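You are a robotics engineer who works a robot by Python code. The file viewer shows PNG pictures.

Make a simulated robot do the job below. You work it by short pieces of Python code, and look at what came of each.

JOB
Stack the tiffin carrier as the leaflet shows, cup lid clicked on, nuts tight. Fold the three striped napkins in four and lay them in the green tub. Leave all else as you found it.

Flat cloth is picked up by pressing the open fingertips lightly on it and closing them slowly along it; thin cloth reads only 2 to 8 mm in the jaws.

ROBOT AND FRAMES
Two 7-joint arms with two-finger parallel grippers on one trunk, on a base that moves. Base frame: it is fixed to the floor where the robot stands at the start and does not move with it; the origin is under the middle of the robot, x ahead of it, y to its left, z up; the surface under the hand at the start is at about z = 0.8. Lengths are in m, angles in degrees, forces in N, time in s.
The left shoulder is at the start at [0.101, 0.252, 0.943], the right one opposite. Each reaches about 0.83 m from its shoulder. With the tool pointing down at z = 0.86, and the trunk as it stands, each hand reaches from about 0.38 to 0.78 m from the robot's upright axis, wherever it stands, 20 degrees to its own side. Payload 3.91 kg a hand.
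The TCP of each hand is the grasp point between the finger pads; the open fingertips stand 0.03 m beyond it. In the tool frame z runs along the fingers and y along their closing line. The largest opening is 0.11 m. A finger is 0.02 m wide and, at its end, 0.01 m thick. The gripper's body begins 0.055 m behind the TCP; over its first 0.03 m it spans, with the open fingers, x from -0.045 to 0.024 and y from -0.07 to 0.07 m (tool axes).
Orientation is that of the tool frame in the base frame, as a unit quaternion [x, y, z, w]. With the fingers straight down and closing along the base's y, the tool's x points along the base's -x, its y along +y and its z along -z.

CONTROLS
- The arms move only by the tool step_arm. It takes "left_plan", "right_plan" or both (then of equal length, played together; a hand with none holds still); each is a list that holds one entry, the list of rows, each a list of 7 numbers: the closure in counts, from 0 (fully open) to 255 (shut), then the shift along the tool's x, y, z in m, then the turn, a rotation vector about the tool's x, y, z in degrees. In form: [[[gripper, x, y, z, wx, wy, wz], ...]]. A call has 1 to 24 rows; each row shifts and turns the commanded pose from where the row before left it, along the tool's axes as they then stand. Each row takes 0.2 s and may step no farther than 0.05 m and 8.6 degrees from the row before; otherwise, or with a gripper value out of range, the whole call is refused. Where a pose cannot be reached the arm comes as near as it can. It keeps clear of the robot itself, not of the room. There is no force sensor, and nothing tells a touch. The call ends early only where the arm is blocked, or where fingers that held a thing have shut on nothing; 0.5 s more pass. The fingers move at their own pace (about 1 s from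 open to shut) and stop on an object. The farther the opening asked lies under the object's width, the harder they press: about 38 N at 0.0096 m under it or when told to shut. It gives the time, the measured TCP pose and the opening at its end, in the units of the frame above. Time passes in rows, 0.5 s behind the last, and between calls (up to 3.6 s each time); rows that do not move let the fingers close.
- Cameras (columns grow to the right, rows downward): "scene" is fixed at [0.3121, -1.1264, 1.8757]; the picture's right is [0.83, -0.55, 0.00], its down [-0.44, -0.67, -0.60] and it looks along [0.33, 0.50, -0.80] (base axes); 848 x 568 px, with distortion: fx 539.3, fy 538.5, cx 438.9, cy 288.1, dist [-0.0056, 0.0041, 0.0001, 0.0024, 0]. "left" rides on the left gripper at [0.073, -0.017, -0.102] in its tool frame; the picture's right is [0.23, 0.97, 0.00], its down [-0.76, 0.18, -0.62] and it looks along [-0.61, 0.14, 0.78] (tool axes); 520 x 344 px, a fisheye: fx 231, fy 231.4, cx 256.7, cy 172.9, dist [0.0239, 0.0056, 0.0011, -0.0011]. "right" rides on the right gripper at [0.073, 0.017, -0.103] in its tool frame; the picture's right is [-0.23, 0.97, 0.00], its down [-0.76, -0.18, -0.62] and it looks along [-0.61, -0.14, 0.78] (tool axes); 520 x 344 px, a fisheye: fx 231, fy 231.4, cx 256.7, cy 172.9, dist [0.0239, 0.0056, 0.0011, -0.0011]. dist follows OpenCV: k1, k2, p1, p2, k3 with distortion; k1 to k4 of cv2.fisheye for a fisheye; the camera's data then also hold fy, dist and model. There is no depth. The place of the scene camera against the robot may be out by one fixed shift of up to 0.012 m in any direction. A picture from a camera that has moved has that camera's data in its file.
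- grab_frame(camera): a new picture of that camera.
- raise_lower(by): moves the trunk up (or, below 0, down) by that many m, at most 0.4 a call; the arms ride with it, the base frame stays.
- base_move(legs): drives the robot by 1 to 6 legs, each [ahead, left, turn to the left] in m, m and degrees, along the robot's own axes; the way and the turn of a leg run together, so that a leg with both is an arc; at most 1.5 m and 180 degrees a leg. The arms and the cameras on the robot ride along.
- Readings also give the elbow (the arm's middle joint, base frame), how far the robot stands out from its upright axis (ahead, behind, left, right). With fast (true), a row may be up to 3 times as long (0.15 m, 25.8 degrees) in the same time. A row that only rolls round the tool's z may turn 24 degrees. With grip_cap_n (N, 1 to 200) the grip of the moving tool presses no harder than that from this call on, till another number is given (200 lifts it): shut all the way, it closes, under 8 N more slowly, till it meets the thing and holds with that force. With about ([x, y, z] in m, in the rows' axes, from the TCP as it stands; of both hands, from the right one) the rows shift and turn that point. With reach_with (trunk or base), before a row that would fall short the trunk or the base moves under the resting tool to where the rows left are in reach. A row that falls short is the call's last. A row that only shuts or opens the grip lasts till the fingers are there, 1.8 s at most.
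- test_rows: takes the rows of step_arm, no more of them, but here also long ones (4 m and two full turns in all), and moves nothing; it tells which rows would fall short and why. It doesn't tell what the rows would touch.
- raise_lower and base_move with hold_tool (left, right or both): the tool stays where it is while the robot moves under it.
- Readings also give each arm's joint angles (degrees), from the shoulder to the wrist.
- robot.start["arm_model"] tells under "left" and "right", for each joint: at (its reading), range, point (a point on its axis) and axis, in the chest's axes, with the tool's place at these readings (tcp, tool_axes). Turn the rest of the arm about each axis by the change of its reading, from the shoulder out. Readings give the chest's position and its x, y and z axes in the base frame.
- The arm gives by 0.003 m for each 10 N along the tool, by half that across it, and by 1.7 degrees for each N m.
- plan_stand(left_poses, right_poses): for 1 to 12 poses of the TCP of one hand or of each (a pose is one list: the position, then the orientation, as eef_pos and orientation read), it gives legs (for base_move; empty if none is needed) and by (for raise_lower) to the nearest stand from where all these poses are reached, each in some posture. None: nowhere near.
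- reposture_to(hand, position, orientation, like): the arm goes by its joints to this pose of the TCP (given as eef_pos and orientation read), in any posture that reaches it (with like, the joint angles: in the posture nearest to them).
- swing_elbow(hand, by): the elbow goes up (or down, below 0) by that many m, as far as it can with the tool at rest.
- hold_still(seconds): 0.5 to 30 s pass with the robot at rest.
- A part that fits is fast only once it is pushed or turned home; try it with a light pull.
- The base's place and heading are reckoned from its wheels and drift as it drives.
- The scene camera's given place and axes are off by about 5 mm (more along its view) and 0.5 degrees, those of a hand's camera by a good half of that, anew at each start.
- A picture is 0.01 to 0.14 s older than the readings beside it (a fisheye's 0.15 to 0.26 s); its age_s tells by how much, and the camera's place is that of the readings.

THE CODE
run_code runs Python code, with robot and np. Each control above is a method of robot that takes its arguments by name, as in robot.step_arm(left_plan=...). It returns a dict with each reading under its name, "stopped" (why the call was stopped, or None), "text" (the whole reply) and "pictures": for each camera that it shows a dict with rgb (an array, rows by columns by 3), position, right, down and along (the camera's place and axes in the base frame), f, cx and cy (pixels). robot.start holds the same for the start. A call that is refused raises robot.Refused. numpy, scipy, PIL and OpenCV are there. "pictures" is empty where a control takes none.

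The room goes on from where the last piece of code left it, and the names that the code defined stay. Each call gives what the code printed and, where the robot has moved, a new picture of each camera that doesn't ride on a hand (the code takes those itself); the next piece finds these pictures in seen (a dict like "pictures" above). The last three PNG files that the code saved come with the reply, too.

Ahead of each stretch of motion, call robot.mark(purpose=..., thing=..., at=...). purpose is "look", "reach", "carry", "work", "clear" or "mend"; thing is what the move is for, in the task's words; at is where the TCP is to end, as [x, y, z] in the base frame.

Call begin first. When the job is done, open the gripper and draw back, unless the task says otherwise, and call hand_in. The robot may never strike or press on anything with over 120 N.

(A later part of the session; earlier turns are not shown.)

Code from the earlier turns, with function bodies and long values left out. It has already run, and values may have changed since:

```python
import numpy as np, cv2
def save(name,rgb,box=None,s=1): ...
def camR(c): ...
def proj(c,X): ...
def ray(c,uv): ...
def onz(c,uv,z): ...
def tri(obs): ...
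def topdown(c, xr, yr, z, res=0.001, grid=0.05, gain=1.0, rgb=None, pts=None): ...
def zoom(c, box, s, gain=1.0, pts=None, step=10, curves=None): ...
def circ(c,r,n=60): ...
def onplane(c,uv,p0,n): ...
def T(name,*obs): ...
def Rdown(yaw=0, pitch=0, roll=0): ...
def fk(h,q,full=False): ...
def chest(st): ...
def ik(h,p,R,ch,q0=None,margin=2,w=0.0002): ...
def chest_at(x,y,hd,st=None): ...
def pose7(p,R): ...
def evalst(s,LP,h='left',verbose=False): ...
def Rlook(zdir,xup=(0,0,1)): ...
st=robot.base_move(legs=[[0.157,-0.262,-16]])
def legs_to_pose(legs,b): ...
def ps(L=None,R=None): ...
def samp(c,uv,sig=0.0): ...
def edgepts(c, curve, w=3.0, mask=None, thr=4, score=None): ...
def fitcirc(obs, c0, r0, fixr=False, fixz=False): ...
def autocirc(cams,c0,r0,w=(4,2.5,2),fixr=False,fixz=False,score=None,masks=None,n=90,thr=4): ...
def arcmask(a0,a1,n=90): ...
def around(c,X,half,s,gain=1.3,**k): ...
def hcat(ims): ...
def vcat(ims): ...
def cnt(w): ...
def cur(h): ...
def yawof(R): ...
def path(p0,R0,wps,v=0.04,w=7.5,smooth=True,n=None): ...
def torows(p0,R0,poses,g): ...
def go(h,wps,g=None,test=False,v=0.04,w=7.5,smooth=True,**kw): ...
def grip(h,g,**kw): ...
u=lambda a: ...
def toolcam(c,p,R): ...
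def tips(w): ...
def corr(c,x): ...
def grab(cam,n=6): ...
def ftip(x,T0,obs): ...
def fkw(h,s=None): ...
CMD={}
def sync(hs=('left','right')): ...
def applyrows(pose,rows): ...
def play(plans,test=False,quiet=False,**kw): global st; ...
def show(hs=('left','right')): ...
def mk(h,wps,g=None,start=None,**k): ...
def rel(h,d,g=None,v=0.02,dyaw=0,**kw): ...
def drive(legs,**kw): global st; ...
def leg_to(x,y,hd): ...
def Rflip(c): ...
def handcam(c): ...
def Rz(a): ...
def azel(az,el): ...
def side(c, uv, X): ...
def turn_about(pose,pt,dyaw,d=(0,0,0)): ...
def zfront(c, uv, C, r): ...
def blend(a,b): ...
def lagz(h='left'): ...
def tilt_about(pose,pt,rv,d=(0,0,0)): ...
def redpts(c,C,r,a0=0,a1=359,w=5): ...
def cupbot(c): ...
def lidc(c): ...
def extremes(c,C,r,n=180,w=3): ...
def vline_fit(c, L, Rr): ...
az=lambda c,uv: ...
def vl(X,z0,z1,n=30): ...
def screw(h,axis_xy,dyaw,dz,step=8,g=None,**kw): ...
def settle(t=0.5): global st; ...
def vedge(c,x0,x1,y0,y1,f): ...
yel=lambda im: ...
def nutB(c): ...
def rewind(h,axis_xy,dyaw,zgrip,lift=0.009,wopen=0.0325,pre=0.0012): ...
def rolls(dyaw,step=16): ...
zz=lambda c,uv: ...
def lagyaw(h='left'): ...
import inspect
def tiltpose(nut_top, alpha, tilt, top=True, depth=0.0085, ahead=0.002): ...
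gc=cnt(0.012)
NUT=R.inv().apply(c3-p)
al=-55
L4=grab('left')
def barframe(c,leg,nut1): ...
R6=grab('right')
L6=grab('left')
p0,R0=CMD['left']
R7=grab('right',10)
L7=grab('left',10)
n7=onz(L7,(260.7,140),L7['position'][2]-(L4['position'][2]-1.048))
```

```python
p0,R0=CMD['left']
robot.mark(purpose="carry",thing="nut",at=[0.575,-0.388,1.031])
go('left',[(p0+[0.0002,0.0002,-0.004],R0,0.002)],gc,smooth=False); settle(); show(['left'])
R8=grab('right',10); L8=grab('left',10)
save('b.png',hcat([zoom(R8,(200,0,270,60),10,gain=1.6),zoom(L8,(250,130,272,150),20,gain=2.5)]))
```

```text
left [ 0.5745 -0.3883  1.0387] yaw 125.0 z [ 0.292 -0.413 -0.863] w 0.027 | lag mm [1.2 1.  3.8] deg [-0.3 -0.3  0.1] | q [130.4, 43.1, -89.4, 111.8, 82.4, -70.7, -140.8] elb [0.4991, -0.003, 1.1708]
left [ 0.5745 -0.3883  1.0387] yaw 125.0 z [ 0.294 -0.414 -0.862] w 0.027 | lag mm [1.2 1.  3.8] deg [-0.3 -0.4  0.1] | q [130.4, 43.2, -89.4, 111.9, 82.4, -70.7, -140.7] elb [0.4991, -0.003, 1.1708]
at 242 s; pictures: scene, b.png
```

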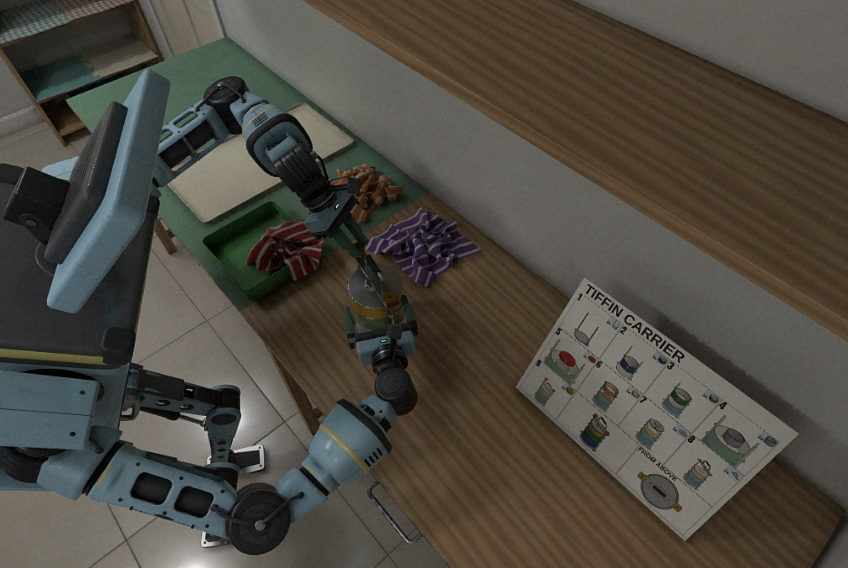

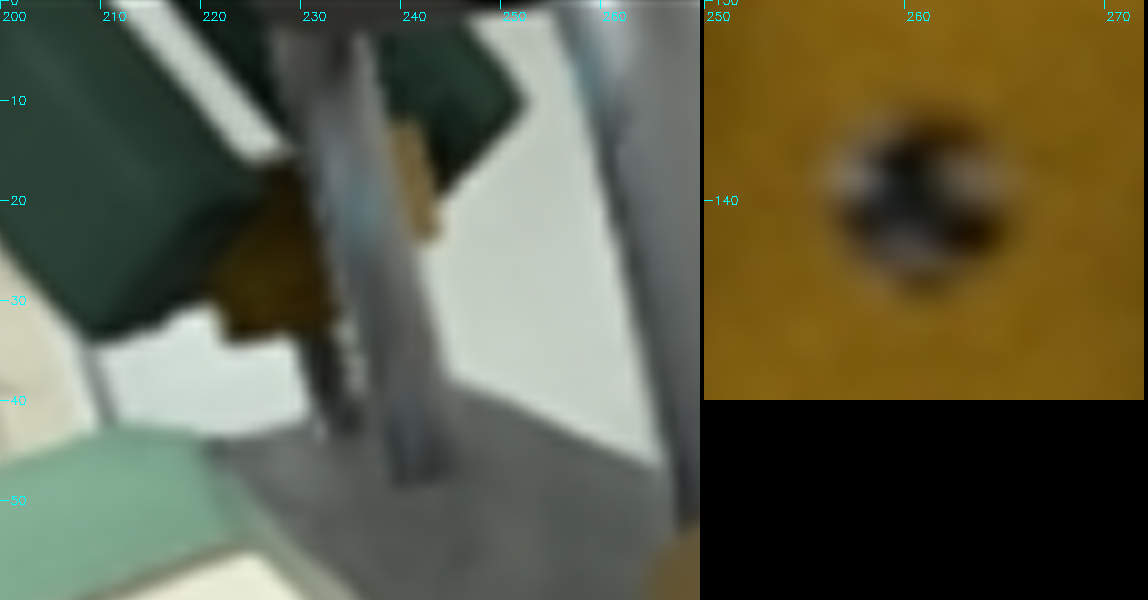

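```python
def colx(c):
    im=c['rgb'].mean(-1)
    def le(row,x0,x1):
        v=im[row,x0:x1]; h=(v[0]+v.min())/2; i=np.argmax(v<h); return x0+i-1+(v[i-1]-h)/(v[i-1]-v[i])
    return [round(le(r,217,229),2) for r in (31,32,33)],[round(le(r,224,235),2) for r in (36,38,40)]
for c in (R6,R7,R8): print(colx(c))
p0,R0=CMD['left']
robot.mark(purpose="work",thing="nut",at=[0.575,-0.389,1.031])
for k,(dx,dy,dz) in enumerate([(0.0009,-0.0003,0.001),(0.0009,-0.0012,0.001),(0.0009,-0.0021,0.001),(0.0009,-0.0030,0.001)]):
    go('left',[(p0+[dx,dy,dz],R0,0.002)],gc,smooth=False)
    print(k,colx(grab('right',3)))
    if lagz()<0.0016: break
```

```text
([np.float64(225.6), np.float64(224.87), np.float64(224.5)], [np.float64(229.9), np.float64(230.51), np.float64(231.17)])
([np.float64(222.88), np.float64(222.68), np.float64(222.49)], [np.float64(229.88), np.float64(230.46), np.float64(231.05)])
([np.float64(222.85), np.float64(222.54), np.float64(222.29)], [np.float64(229.89), np.float64(230.49), np.float64(230.96)])
left [ 0.5752 -0.3882  1.0389] yaw 125.1 z [ 0.291 -0.415 -0.862] w 0.027 | lag mm [1.  1.4 3. ] deg [-0.4 -0.3  0.1] | q [130.3, 43.2, -89.4, 111.6, 82.7, -70.7, -141.1] elb [0.4991, -0.003, 1.1708]
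0 ([np.float64(223.78), np.float64(223.36), np.float64(223.12)], [np.float64(229.87), np.float64(230.46), np.float64(231.06)])
left [ 0.5752 -0.3882  1.0389] yaw 125.0 z [ 0.292 -0.413 -0.863] w 0.027 | lag mm [1.  2.3 3. ] deg [-0.3 -0.3  0.1] | q [130.3, 43.1, -89.4, 111.7, 82.6, -70.7, -140.9] elb [0.4991, -0.003, 1.1708]
1 ([np.float64(223.99), np.float64(223.6), np.float64(223.22)], [np.float64(229.9), np.float64(230.46), np.float64(231.06)])
left [ 0.5754 -0.3891  1.0387] yaw 125.0 z [ 0.293 -0.411 -0.863] w 0.027 | lag mm [1.2 2.3 2.8] deg [-0.2 -0.4  0.1] | q [130.4, 42.9, -89.4, 111.4, 82.5, -70.8, -140.9] elb [0.499, -0.0051, 1.171]
2 ([np.float64(223.99), np.float64(223.59), np.float64(223.22)], [np.float64(229.91), np.float64(230.46), np.float64(231.09)])
left [ 0.5756 -0.3901  1.0388] yaw 125.0 z [ 0.293 -0.411 -0.863] w 0.027 | lag mm [1.4 2.2 2.9] deg [-0.2 -0.4  0.1] | q [130.3, 42.7, -89.4, 111.3, 82.5, -70.8, -140.9] elb [0.4991, -0.0061, 1.1709]
3 ([np.float64(217.0), np.float64(224.33), np.float64(223.7)], [np.float64(229.87), np.float64(230.5), np.float64(231.0)])
at 244 s; pictures: scene
```

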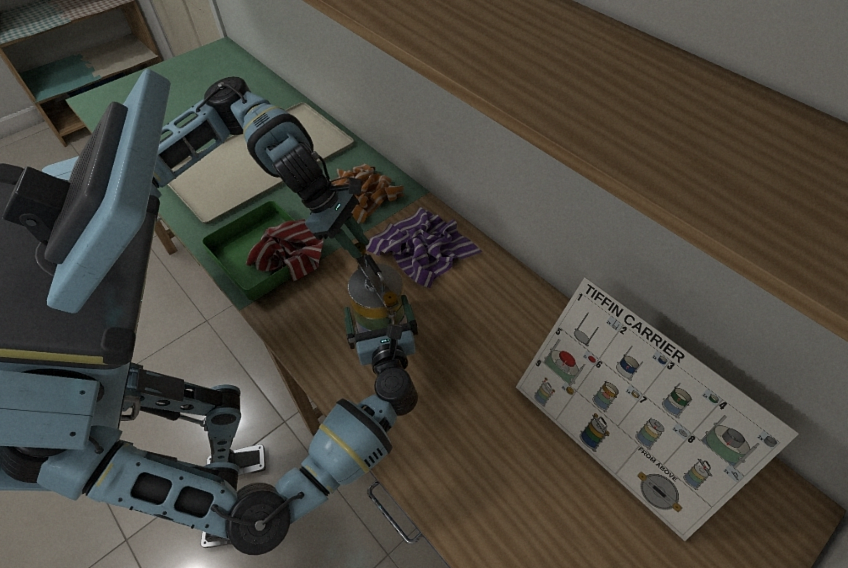

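```python
L9=grab('left',10); R9=grab('right',10); P9=cur('left')[0].copy()
p0,R0=CMD['left']
robot.mark(purpose="look",thing="stud",at=[0.563,-0.373,1.041])
a=np.array([np.cos(np.radians(al)),np.sin(np.radians(al)),0])
go('left',[(p0+[0,0,0.0045],R0,0.005),(p0-0.0225*a+[0,0,0.0045],R0,0.008)],gc); settle(); show(['left'])
L10=grab('left',12); R10=grab('right',12)
save('a.png',zoom(L10,(235,70,315,150),12,gain=2.0))
save('b.png',hcat([zoom(R10,(190,0,270,60),10,gain=1.6),zoom(L9,(250,130,272,150),20,gain=2.5)]))
```

```text
left [ 0.5626 -0.3728  1.0405] yaw 125.1 z [ 0.292 -0.41  -0.864] w 0.027 | lag mm [1.3 1.1 0.1] deg [-0.1 -0.2  0.2] | q [132.0, 45.8, -90.0, 115.7, 83.3, -71.0, -139.6] elb [0.493, 0.0121, 1.174]
left [ 0.5628 -0.3729  1.0404] yaw 124.9 z [ 0.291 -0.411 -0.864] w 0.027 | lag mm [ 1.5  1.  -0. ] deg [-0.1 -0.3  0. ] | q [132.0, 45.8, -90.0, 115.6, 83.4, -71.0, -139.6] elb [0.493, 0.0121, 1.174]
at 246 s; pictures: scene, a.png, b.png
```

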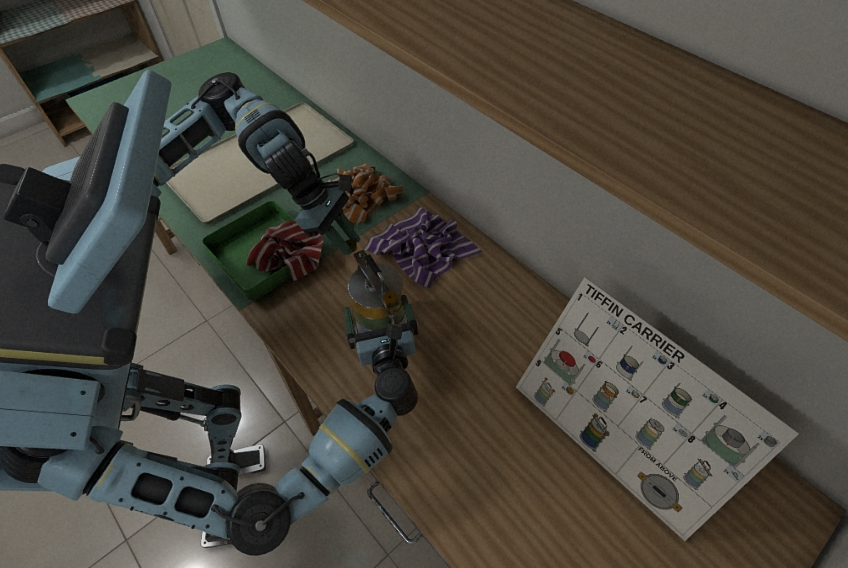

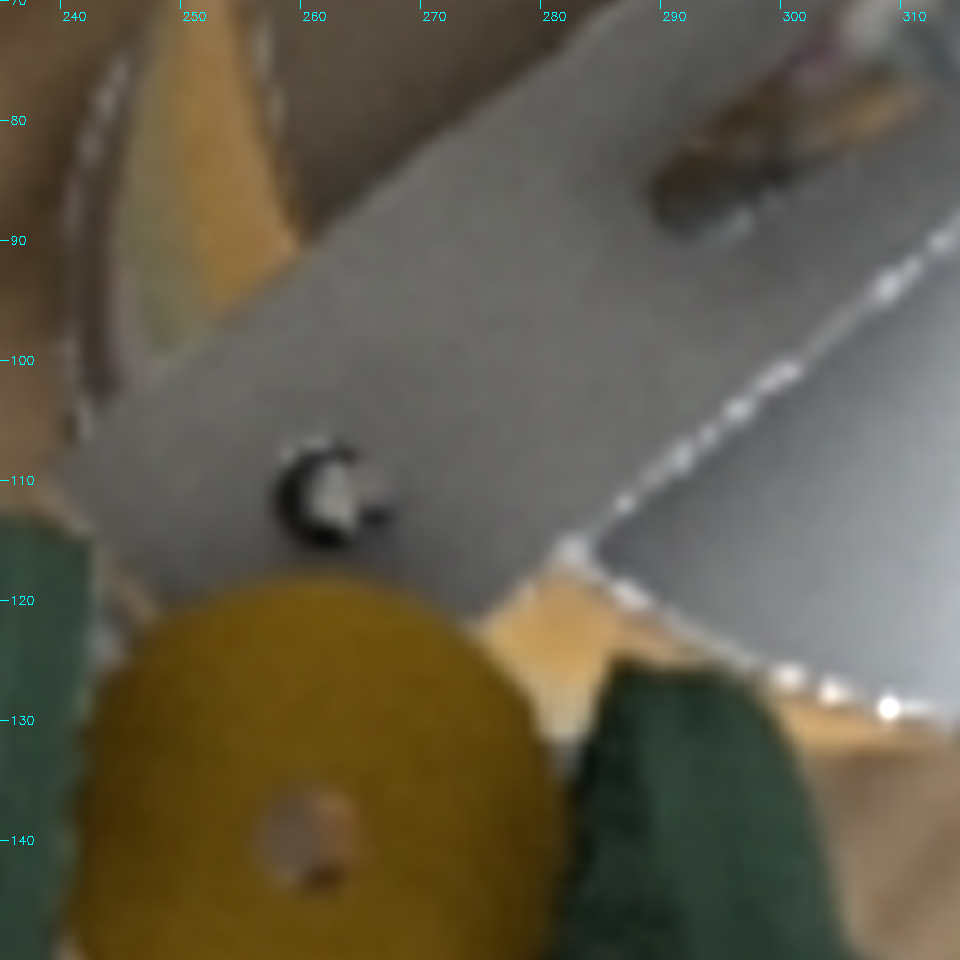

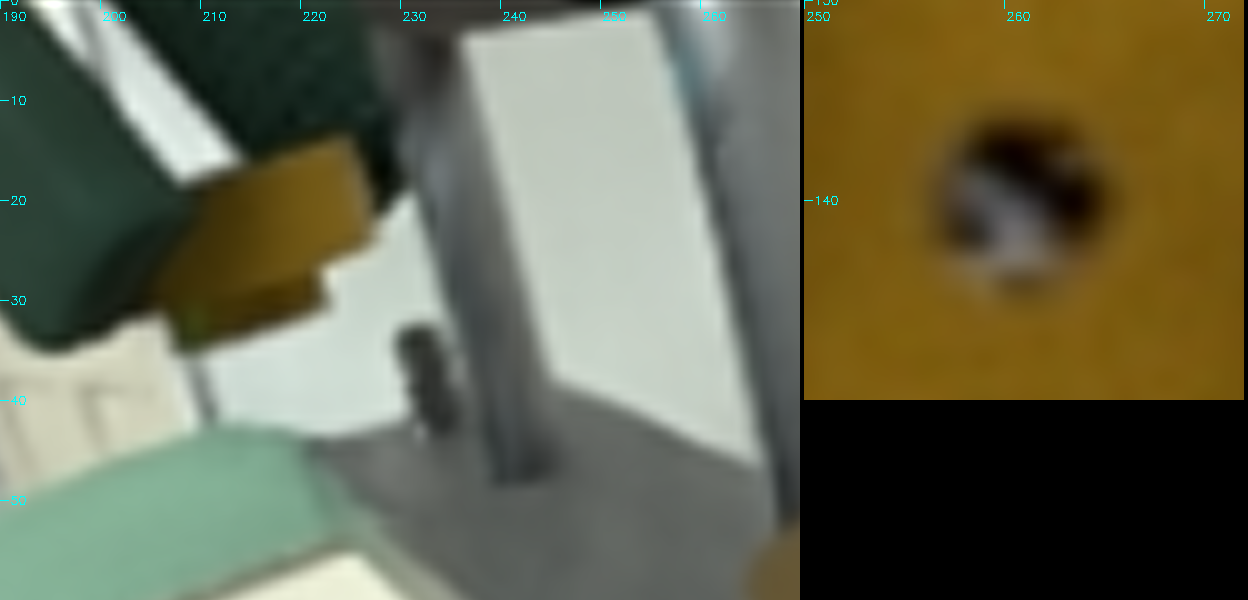

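```python
dz=L4['position'][2]-1.048
zt=L10['position'][2]-dz
cn,rn,res=autocirc([L10],onz(L10,(260.7,140),zt),0.01408,fixz=True); print(cn,rn,res,proj(L10,cn))
for h_ in (0.015,0.016):
    ztip=zt-h_-0.0017
    for nm,px,z in [('hole',(262.3,111.3),ztip-0.0105),('base',(263,111),ztip-0.0105),('tip',(265.2,109.7),ztip)]:
        s=onz(L10,px,z); print(h_,nm,s.round(4),'TCP target',(cur('left')[0]+s-cn)[:2].round(4))
print('tried',[(0.5754,-0.3895),(0.5745,-0.3883),(0.5752,-0.3882),(0.5754,-0.3891),(0.5756,-0.3901)])
s=onz(L10,(263,111),ztip-0.0105)
save('a.png',hcat([zoom(L10,(253,100,275,120),30,gain=2.0),zoom(L10,(253,100,275,120),30,gain=2.0,curves=[circ(s,0.002),circ(s+[0,0,0.0105],0.002)])]))
print(L10['tcp'][0],cur('left')[0],L10['raw']['position']-(cur('left')[0]+cur('left')[1].apply([0.073,-0.017,-0.102])))
```

```text
[ 0.56855057 -0.38080503  1.01748293] 0.014066405941174904 0.19413343924505932 [261.06303973 140.10821182]
0.015 hole [ 0.5812 -0.3989  0.9903] TCP target [ 0.5754 -0.391 ]
0.015 base [ 0.581  -0.3995  0.9903] TCP target [ 0.5752 -0.3916]
0.015 tip [ 0.5807 -0.3994  1.0008] TCP target [ 0.575  -0.3915]
0.016 hole [ 0.5811 -0.3991  0.9893] TCP target [ 0.5754 -0.3912]
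0.016 base [ 0.5809 -0.3996  0.9893] TCP target [ 0.5752 -0.3917]
0.016 tip [ 0.5807 -0.3996  0.9998] TCP target [ 0.575  -0.3917]
tried [(0.5754, -0.3895), (0.5745, -0.3883), (0.5752, -0.3882), (0.5754, -0.3891), (0.5756, -0.3901)]
[ 0.5628 -0.3729  1.0404] [ 0.5628 -0.3729  1.0404] [0.00028578 0.0003708  0.00096271]
at 246 s; pictures: a.png
```

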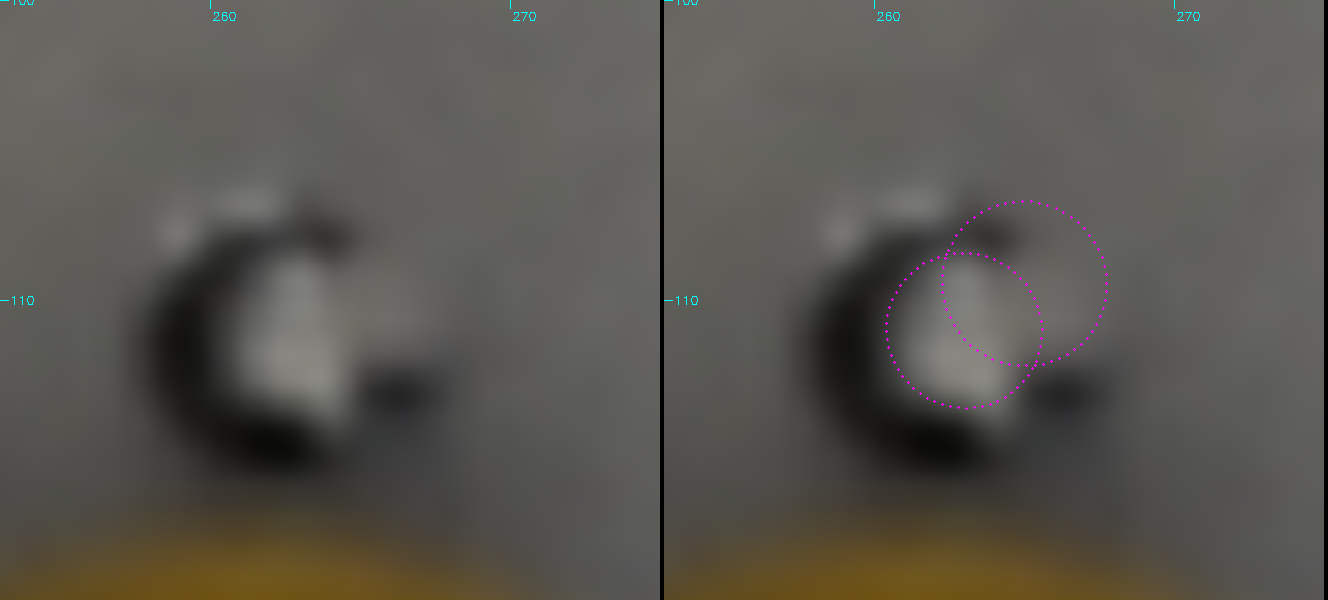

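```python
p0,R0=CMD['left']
robot.mark(purpose="carry",thing="nut",at=[0.5746,-0.3918,1.031])
tg=np.array([0.5746-0.0011,-0.3918-0.0013,1.0405])
go('left',[(tg,R0,0.007),(tg-[0,0,0.0055],R0,0.002)],gc); print(colx(grab('right',3)))
if lagz()<0.002:
    go('left',[(tg-[0,0,0.012],R0,0.003)],gc)
settle(); show(['left'])
R11=grab('right',10); L11=grab('left',10)
save('b.png',hcat([zoom(R11,(200,0,270,60),10,gain=1.6),zoom(L11,(250,130,272,150),20,gain=2.5)]))
```

```text
left [ 0.5748 -0.3916  1.0358] yaw 125.0 z [ 0.29  -0.41  -0.865] w 0.027 | lag mm [1.3 1.5 0.8] deg [-0.  -0.2  0. ] | q [130.8, 42.5, -90.1, 111.3, 82.6, -70.4, -140.6] elb [0.5, -0.0068, 1.171]
([np.float64(217.69), np.float64(217.0), np.float64(224.68)], [np.float64(230.03), np.float64(230.62), np.float64(231.22)])
left [ 0.5744 -0.3913  1.029 ] yaw 125.0 z [ 0.29  -0.41  -0.865] w 0.027 | lag mm [0.9 1.8 0.5] deg [-0.  -0.2  0. ] | q [130.1, 42.6, -90.4, 111.7, 81.8, -69.9, -140.3] elb [0.5001, -0.0059, 1.1681]
left [ 0.5744 -0.3913  1.029 ] yaw 125.0 z [ 0.29  -0.41  -0.865] w 0.027 | lag mm [0.9 1.8 0.5] deg [-0.  -0.2  0. ] | q [130.1, 42.6, -90.4, 111.7, 81.8, -69.9, -140.3] elb [0.5001, -0.0059, 1.1681]
at 249 s; pictures: scene, b.png
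```

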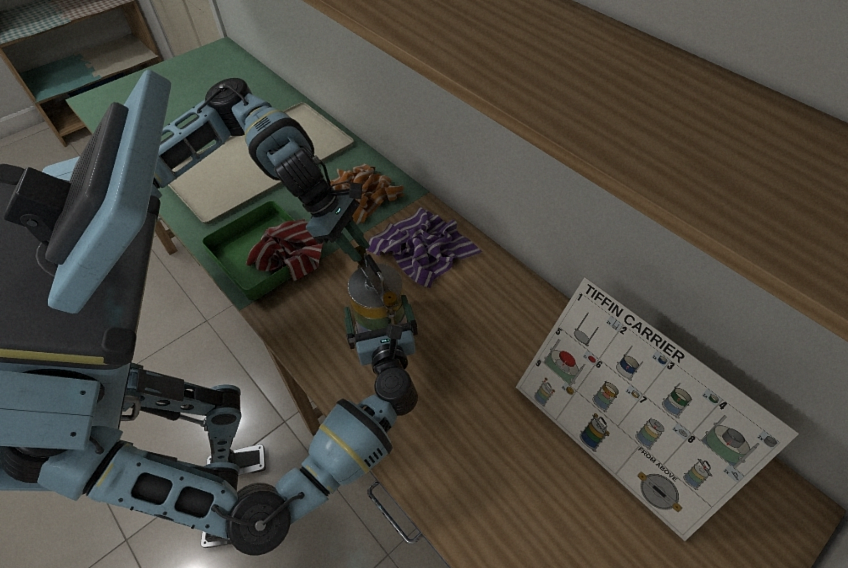

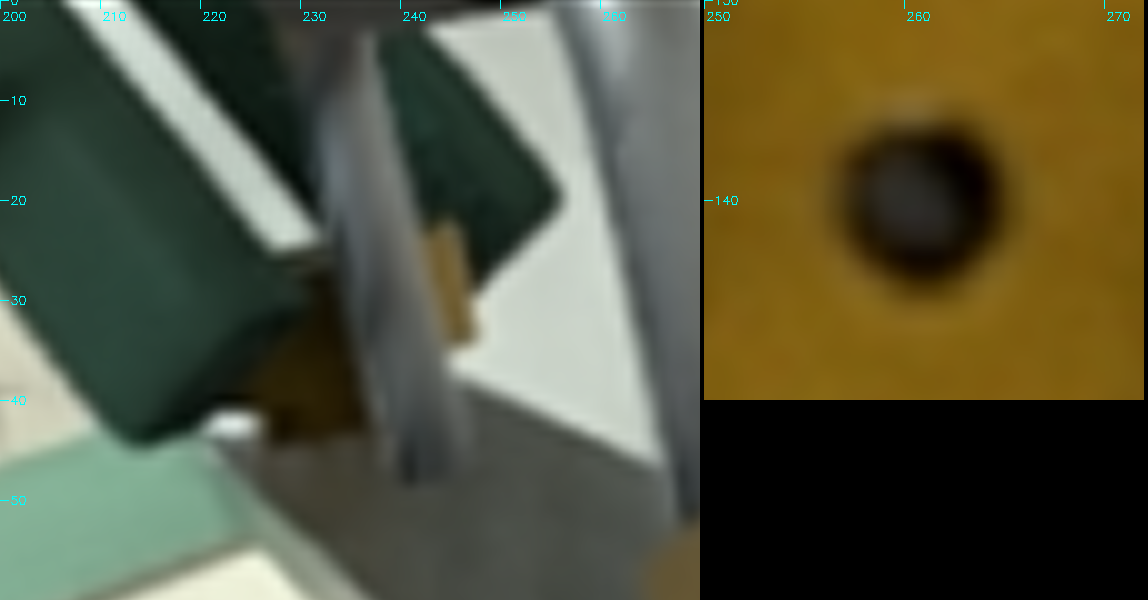

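```python
p0,R0=CMD['left']
NA=cur('left')[0]+cur('left')[1].apply(NUT); print('nut top',NA)
robot.mark(purpose="work",thing="nut",at=[float(NA[0]),float(NA[1]),1.03])
go('left',[(p0-[0,0,0.002],R0,0.002)],gc,smooth=False); print('seat',cur('left')[0])
p0,R0=CMD['left']; go_=cnt(0.036)
top=np.array([NA[0]-0.001,NA[1]-0.001,1.068])
rows=[[go_,0,0,0,0,0,0],[go_,0,0,0,0,0,0]]+mk('left',[(p0+[0,0,0.018],R0,0.012),(top,Rdown(160),0.02)],go_,w=8)
pe=applyrows((p0,R0),rows)
n=13; rows+=[[go_,0,0,0,0,0,-(300)/n]]*n
pe=applyrows((p0,R0),rows); print(len(rows),yawof(pe[1]))
if play({'left':list(rows)},test=True):
    play({'left':rows}); settle(); show()
    L12=grab('left'); R12=grab('right')
    save('a.png',zoom(L12,(190,80,340,200),6,gain=1.6,pts=[NA]))
    save('b.png',zoom(R12,(200,0,370,130),6,gain=1.6))
```

```text
nut top [ 0.58070097 -0.39953473  1.00609035]
left [ 0.5743 -0.3912  1.029 ] yaw 124.9 z [ 0.291 -0.411 -0.864] w 0.027 | lag mm [0.8 1.9 2.5] deg [-0.1 -0.3  0. ] | q [130.1, 42.7, -90.4, 111.8, 81.7, -69.8, -140.3] elb [0.5001, -0.0059, 1.1681]
seat [ 0.5743 -0.3912  1.029 ]
25 100.00000000000001
25 rows: every row is in reach
left [ 0.5809 -0.3996  1.0696] yaw 100.3 z [ 0.005  0.003 -1.   ] w 0.0357 | lag mm [1.2 0.9 1.6] deg [ 0.2 -0.3  0.3] | q [159.6, 16.6, -129.3, 82.3, 133.3, -75.8, 168.7] elb [0.4481, -0.1259, 1.315]
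left [ 0.5808 -0.3998  1.0689] yaw 100.0 z [ 0.004  0.005 -1.   ] w 0.0357 | lag mm [1.1 0.7 0.9] deg [ 0.3 -0.2 -0. ] | q [159.5, 16.6, -129.3, 82.3, 133.2, -75.8, 168.6] elb [0.4489, -0.1259, 1.315]
right [ 0.5506 -0.5239  0.9484] yaw -106.6 z [ 0.313  0.947 -0.07 ] w 0.1098 | lag mm [-0.1 -0.4  1. ] deg [-0.  -0.1 -0.3] | q [83.7, 24.8, -57.7, 74.9, 137.1, -55.6, 99.1] elb [0.1901, -0.7699, 0.9501]
at 256 s; pictures: scene, a.png, b.png
```

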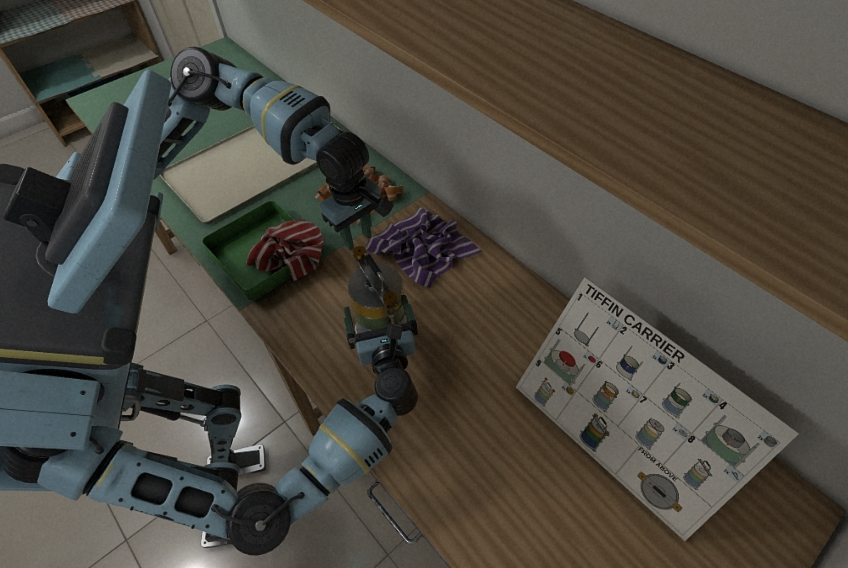

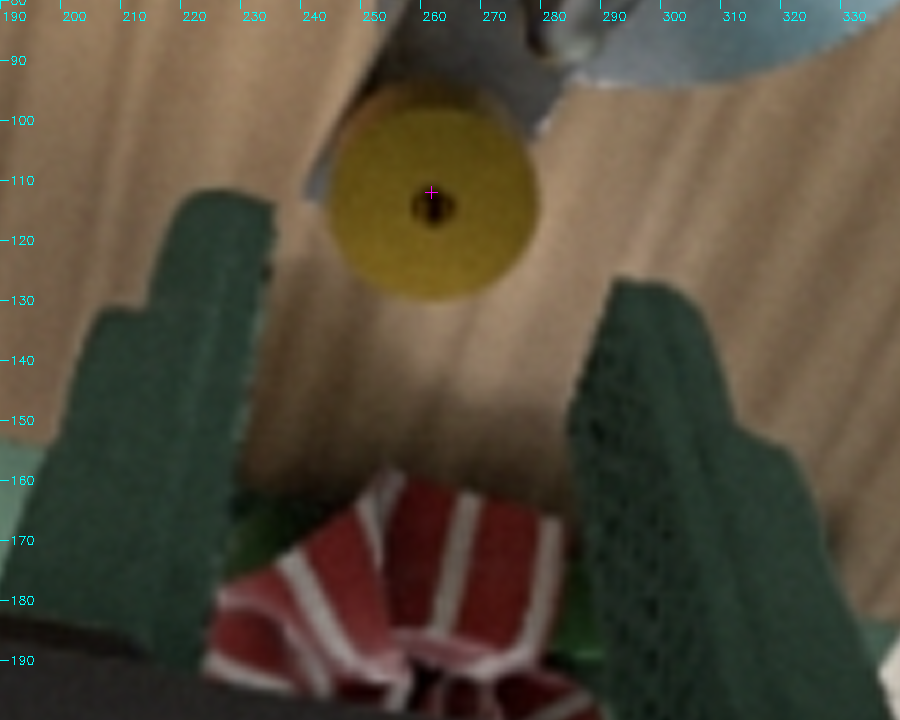

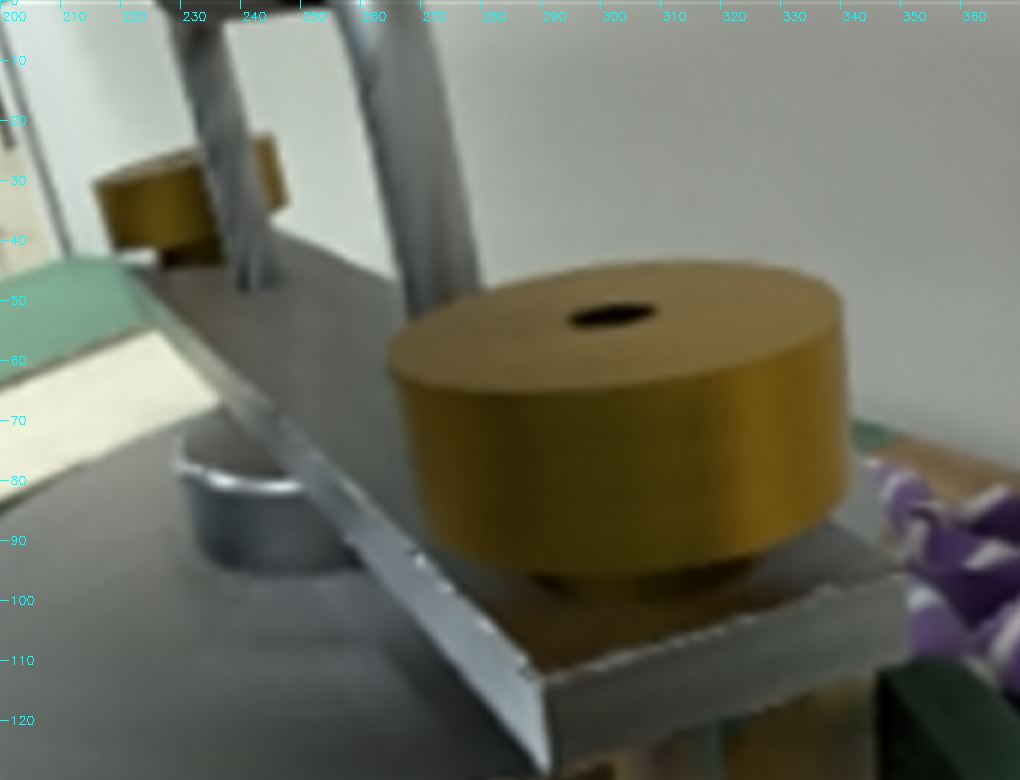

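```python
print(autocirc([L12],onz(L12,(262.2,114.3),1.006),0.01408,fixr=True)); 
for z in (1.005,1.006,1.007,1.008): print(z,onz(L12,(262.2,114.3),z))
save('a.png',zoom(L10,(240,0,440,140),5,gain=1.6))
save('b.png',zoom(L12,(200,0,400,140),5,gain=1.6))
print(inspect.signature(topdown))
```

```text
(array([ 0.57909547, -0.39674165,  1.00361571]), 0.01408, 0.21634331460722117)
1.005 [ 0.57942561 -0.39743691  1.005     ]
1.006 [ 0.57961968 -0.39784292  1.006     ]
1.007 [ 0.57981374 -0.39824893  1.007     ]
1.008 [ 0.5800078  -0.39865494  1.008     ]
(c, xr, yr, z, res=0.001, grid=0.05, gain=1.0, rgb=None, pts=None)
at 256 s; pictures: a.png, b.png
```

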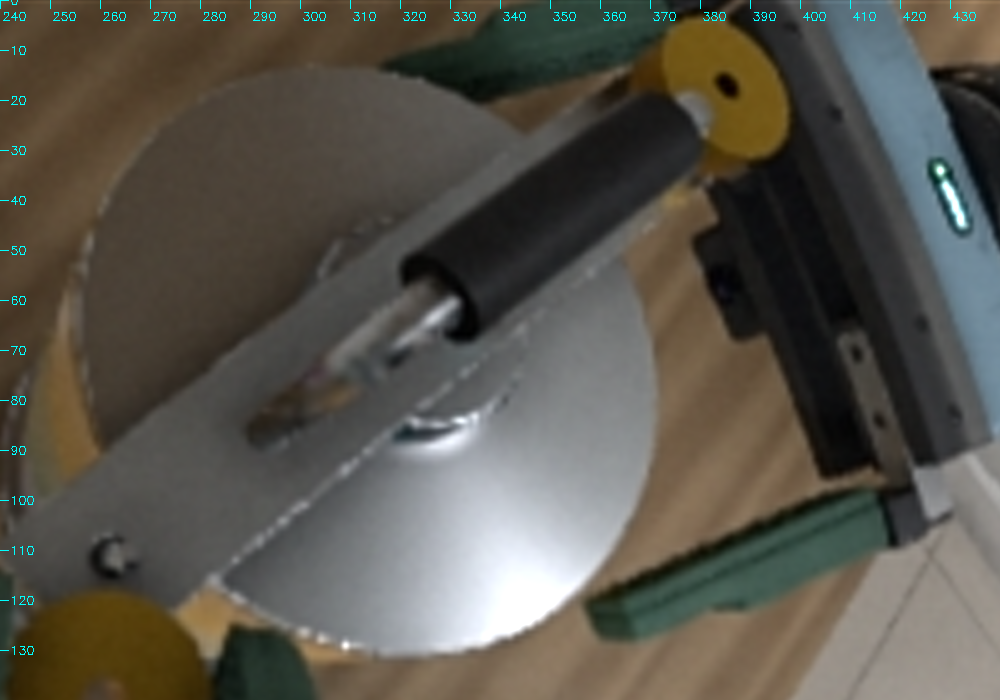

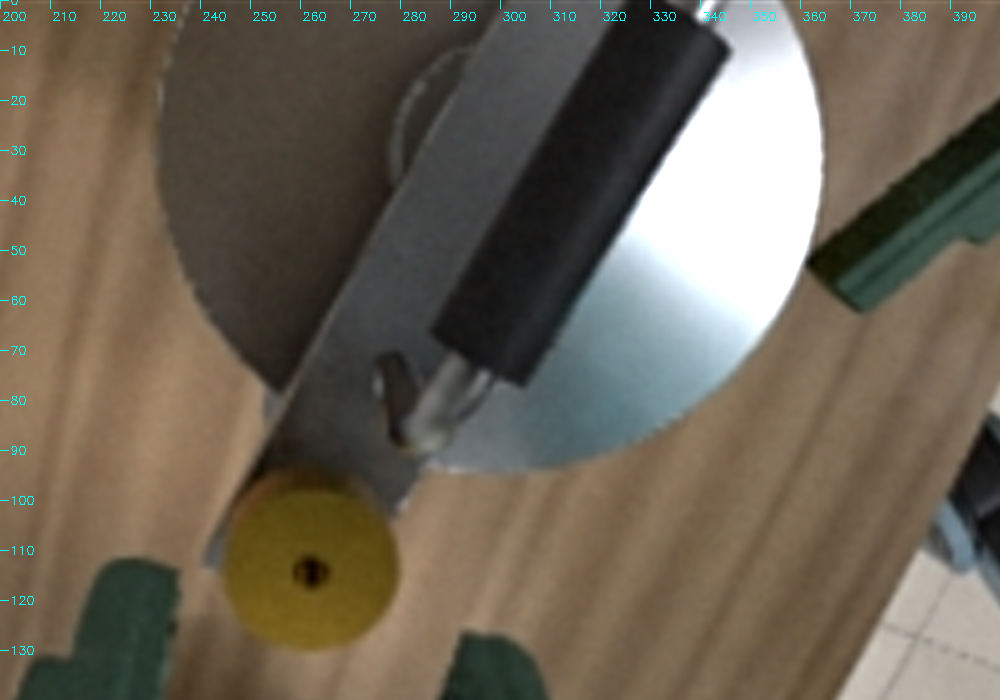

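```python
AXA=np.array([0.5784,-0.3985,0])
p0,R0=CMD['left']; pr,Rr=CMD['right']
robot.mark(purpose="work",thing="nut",at=[0.5795,-0.3976,1.03])
rl=mk('left',[(AXA+[0,0,1.05],R0,0.012),(AXA+[0,0,1.029],R0,0.008)],cnt(0.034))
rr=mk('right',[(pr+[0.012,0,0],Rr)],n=len(rl))
rl+=[[gc,0,0,0,0,0,0],[gc,0,0,0.0012,0,0,0]]
play({'left':rl,'right':rr}); settle()
L13=grab('left'); R13=grab('right')
print(autocirc([L13],onz(L13,(261.5,138.5),1.006),0.01408,fixz=True))
play({'left':rolls(-64)}); settle(); print(lagyaw()); R14=grab('right'); L14=grab('left')
save('a.png',hcat([zoom(L13,(200,0,400,180),3.5,gain=1.6),zoom(L14,(200,0,400,180),3.5,gain=1.6)]))
save('b.png',hcat([zoom(R13,(180,0,280,70),7,gain=1.6),zoom(R14,(180,0,280,70),7,gain=1.6)]))
```

```text
left [ 0.5795 -0.3976  1.0296] yaw 100.0 z [ 0.003  0.003 -1.   ] w 0.0251 | lag mm [1.1 0.9 1.8] deg [ 0.2 -0.1 -0. ] | q [154.6, 18.9, -126.9, 85.7, 127.1, -73.2, 172.3] elb [0.4652, -0.12, 1.291]
right [ 0.562  -0.5233  0.9474] yaw -106.4 z [ 0.307  0.949 -0.069] w 0.1098 | lag mm [-0.7  0.2  0. ] deg [-0.  -0.1  0.1] | q [84.8, 22.6, -57.6, 70.8, 137.2, -57.4, 98.1] elb [0.201, -0.7611, 0.9529]
(array([ 0.57998089, -0.39705009,  1.006     ]), np.float64(0.0140362275108342), 0.25368731262121674)
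left [ 0.5806 -0.3979  1.0301] yaw 36.4 z [ 0.008 -0.006 -1.   ] w 0.0251 | lag mm [2.2 0.6 2.3] deg [-0.3 -0.5  0.4] | q [148.6, 22.6, -116.9, 85.8, 118.6, -78.8, 112.7] elb [0.4819, -0.1066, 1.2631]
0.253622920017315
at 261 s; pictures: scene, a.png, b.png
```

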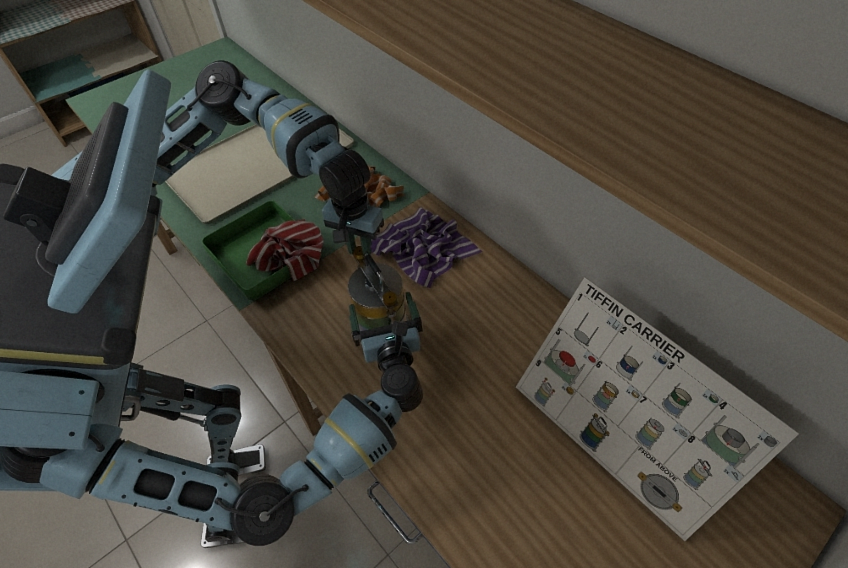

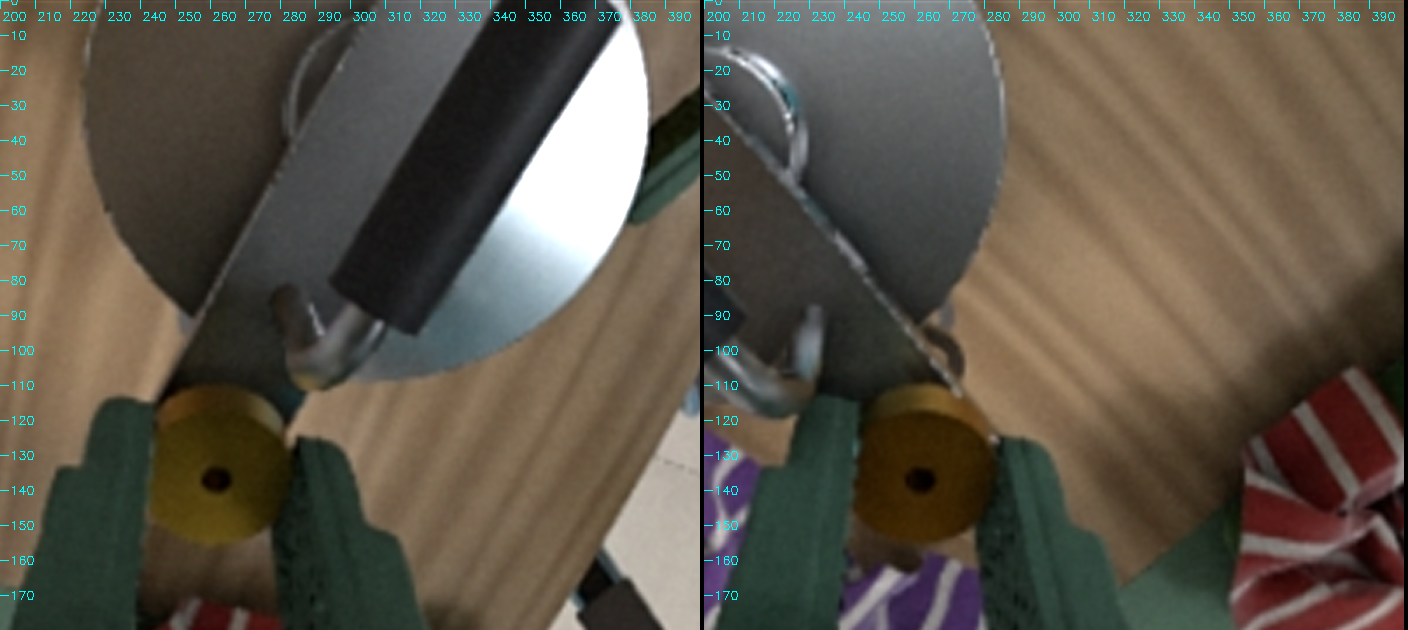

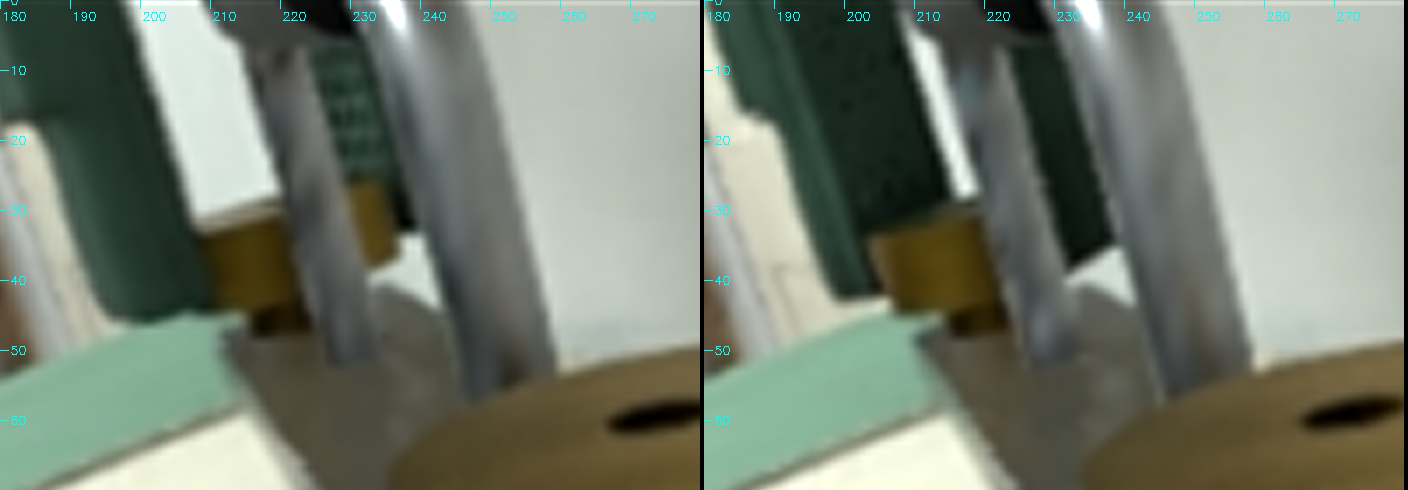

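```python
def rlag(): return ((cur('right')[0]-CMD['right'][0])*1000).round(1)
def stroke(chunks):
    for d in chunks:
        play({'left':rolls(-d)},quiet=True); 
        ly=lagyaw(); print('q7',st['left_joint angles'][6],'lagyaw %.2f'%ly,'lag',((cur('left')[0]-CMD['left'][0])*1000).round(1),'w',st['left_gripper_width'],'right',rlag())
        if ly>0.65:
            settle(); print(' settled %.2f'%lagyaw(),rlag())
            if lagyaw()>0.55: return True
    return False
t=stroke([96,96,80]); settle(); show()
R15=grab('right'); L15=grab('left')
save('a.png',zoom(L15,(140,0,400,200),4,gain=1.6))
save('b.png',hcat([zoom(R13,(180,0,280,70),7,gain=1.6),zoom(R15,(180,0,280,70),7,gain=1.6)]))
```

```text
q7 19.8 lagyaw 0.25 lag [1.1 0.2 2.1] w 0.0251 right [-0.5  0.3  0.2]
q7 -74.1 lagyaw 0.37 lag [-0.1  1.   2.7] w 0.0251 right [-0.9  0.7  0.6]
q7 -153.5 lagyaw 0.46 lag [2.2 2.  2.5] w 0.0251 right [-0.9  0.6  0.4]
left [ 0.5806 -0.3965  1.0303] yaw 124.5 z [ 0.005 -0.003 -1.   ] w 0.0251 | lag mm [2.2 2.  2.5] deg [-0.2 -0.3  0.5] | q [131.8, 26.6, -91.5, 85.8, 101.3, -95.0, -153.6] elb [0.5089, -0.0978, 1.186]
right [ 0.5618 -0.5229  0.9478] yaw -106.1 z [ 0.305  0.95  -0.071] w 0.1098 | lag mm [-0.9  0.6  0.4] deg [-0.1 -0.1  0.2] | q [84.8, 22.6, -57.6, 70.8, 137.2, -57.6, 98.0] elb [0.201, -0.7608, 0.9531]
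at 266 s; pictures: scene, a.png, b.png
```

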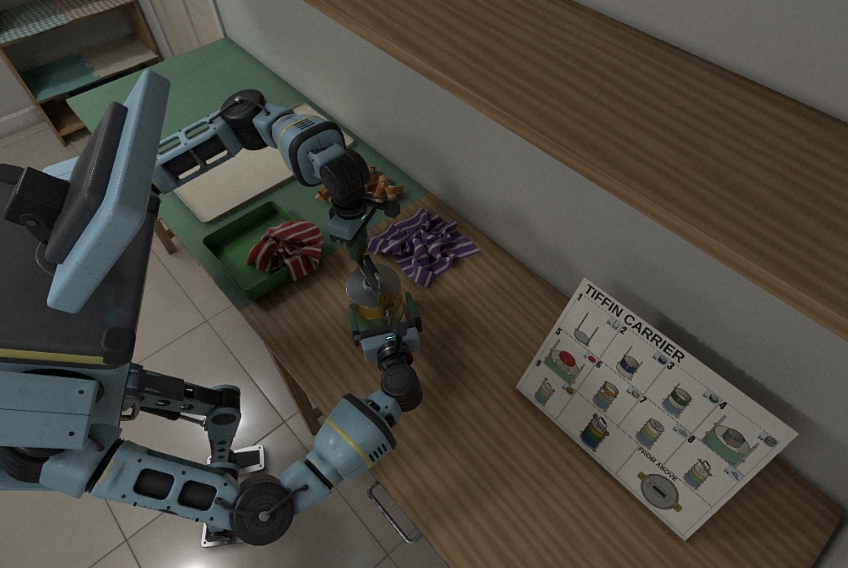

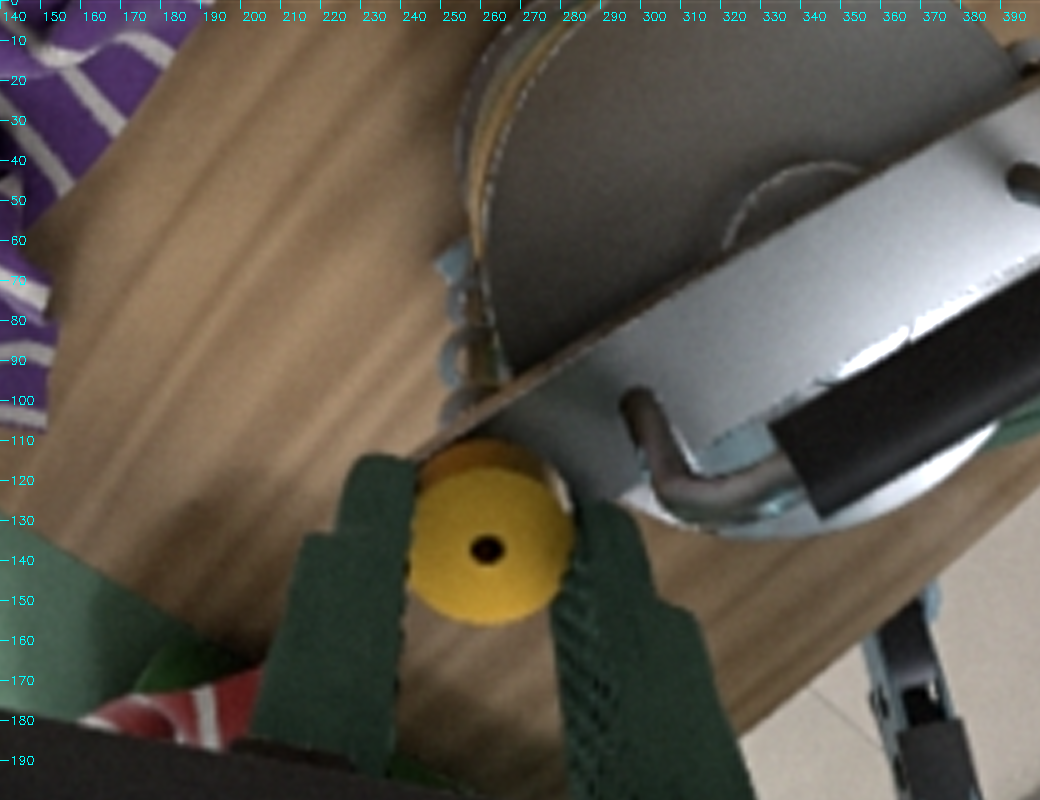

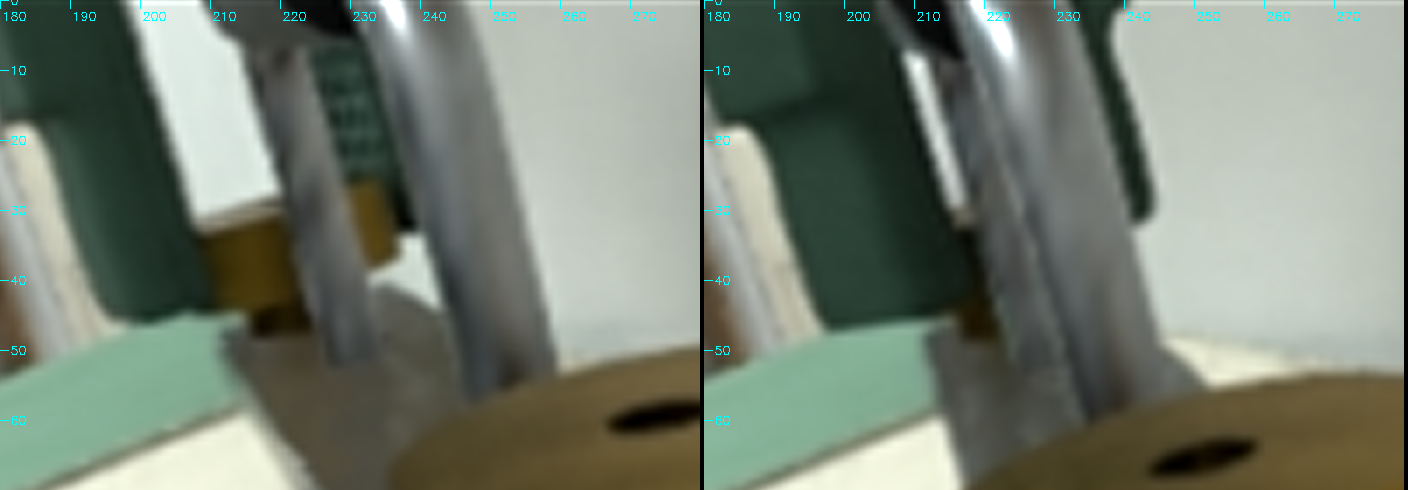

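```python
t=stroke([14]); settle(); show()
R16=grab('right'); L16=grab('left')
save('b.png',hcat([zoom(R15,(120,0,400,220),2.5,gain=1.6),zoom(R16,(120,0,400,220),2.5,gain=1.6)]))
```

```text
q7 -167.6 lagyaw 0.36 lag [2.4 2.2 2.5] w 0.0251 right [-1.   0.7  0.1]
left [ 0.5808 -0.3963  1.0303] yaw 110.3 z [ 0.005 -0.003 -1.   ] w 0.0251 | lag mm [2.4 2.2 2.5] deg [-0.2 -0.3  0.3] | q [131.9, 26.6, -91.4, 85.8, 101.3, -95.2, -167.7] elb [0.5088, -0.097, 1.185]
right [ 0.5618 -0.5228  0.9476] yaw -106.1 z [ 0.305  0.95  -0.071] w 0.1098 | lag mm [-0.9  0.7  0.2] deg [-0.1 -0.1  0.2] | q [85.0, 22.7, -57.6, 71.0, 137.2, -57.5, 98.2] elb [0.2011, -0.7608, 0.9521]
at 267 s; pictures: scene, b.png
```

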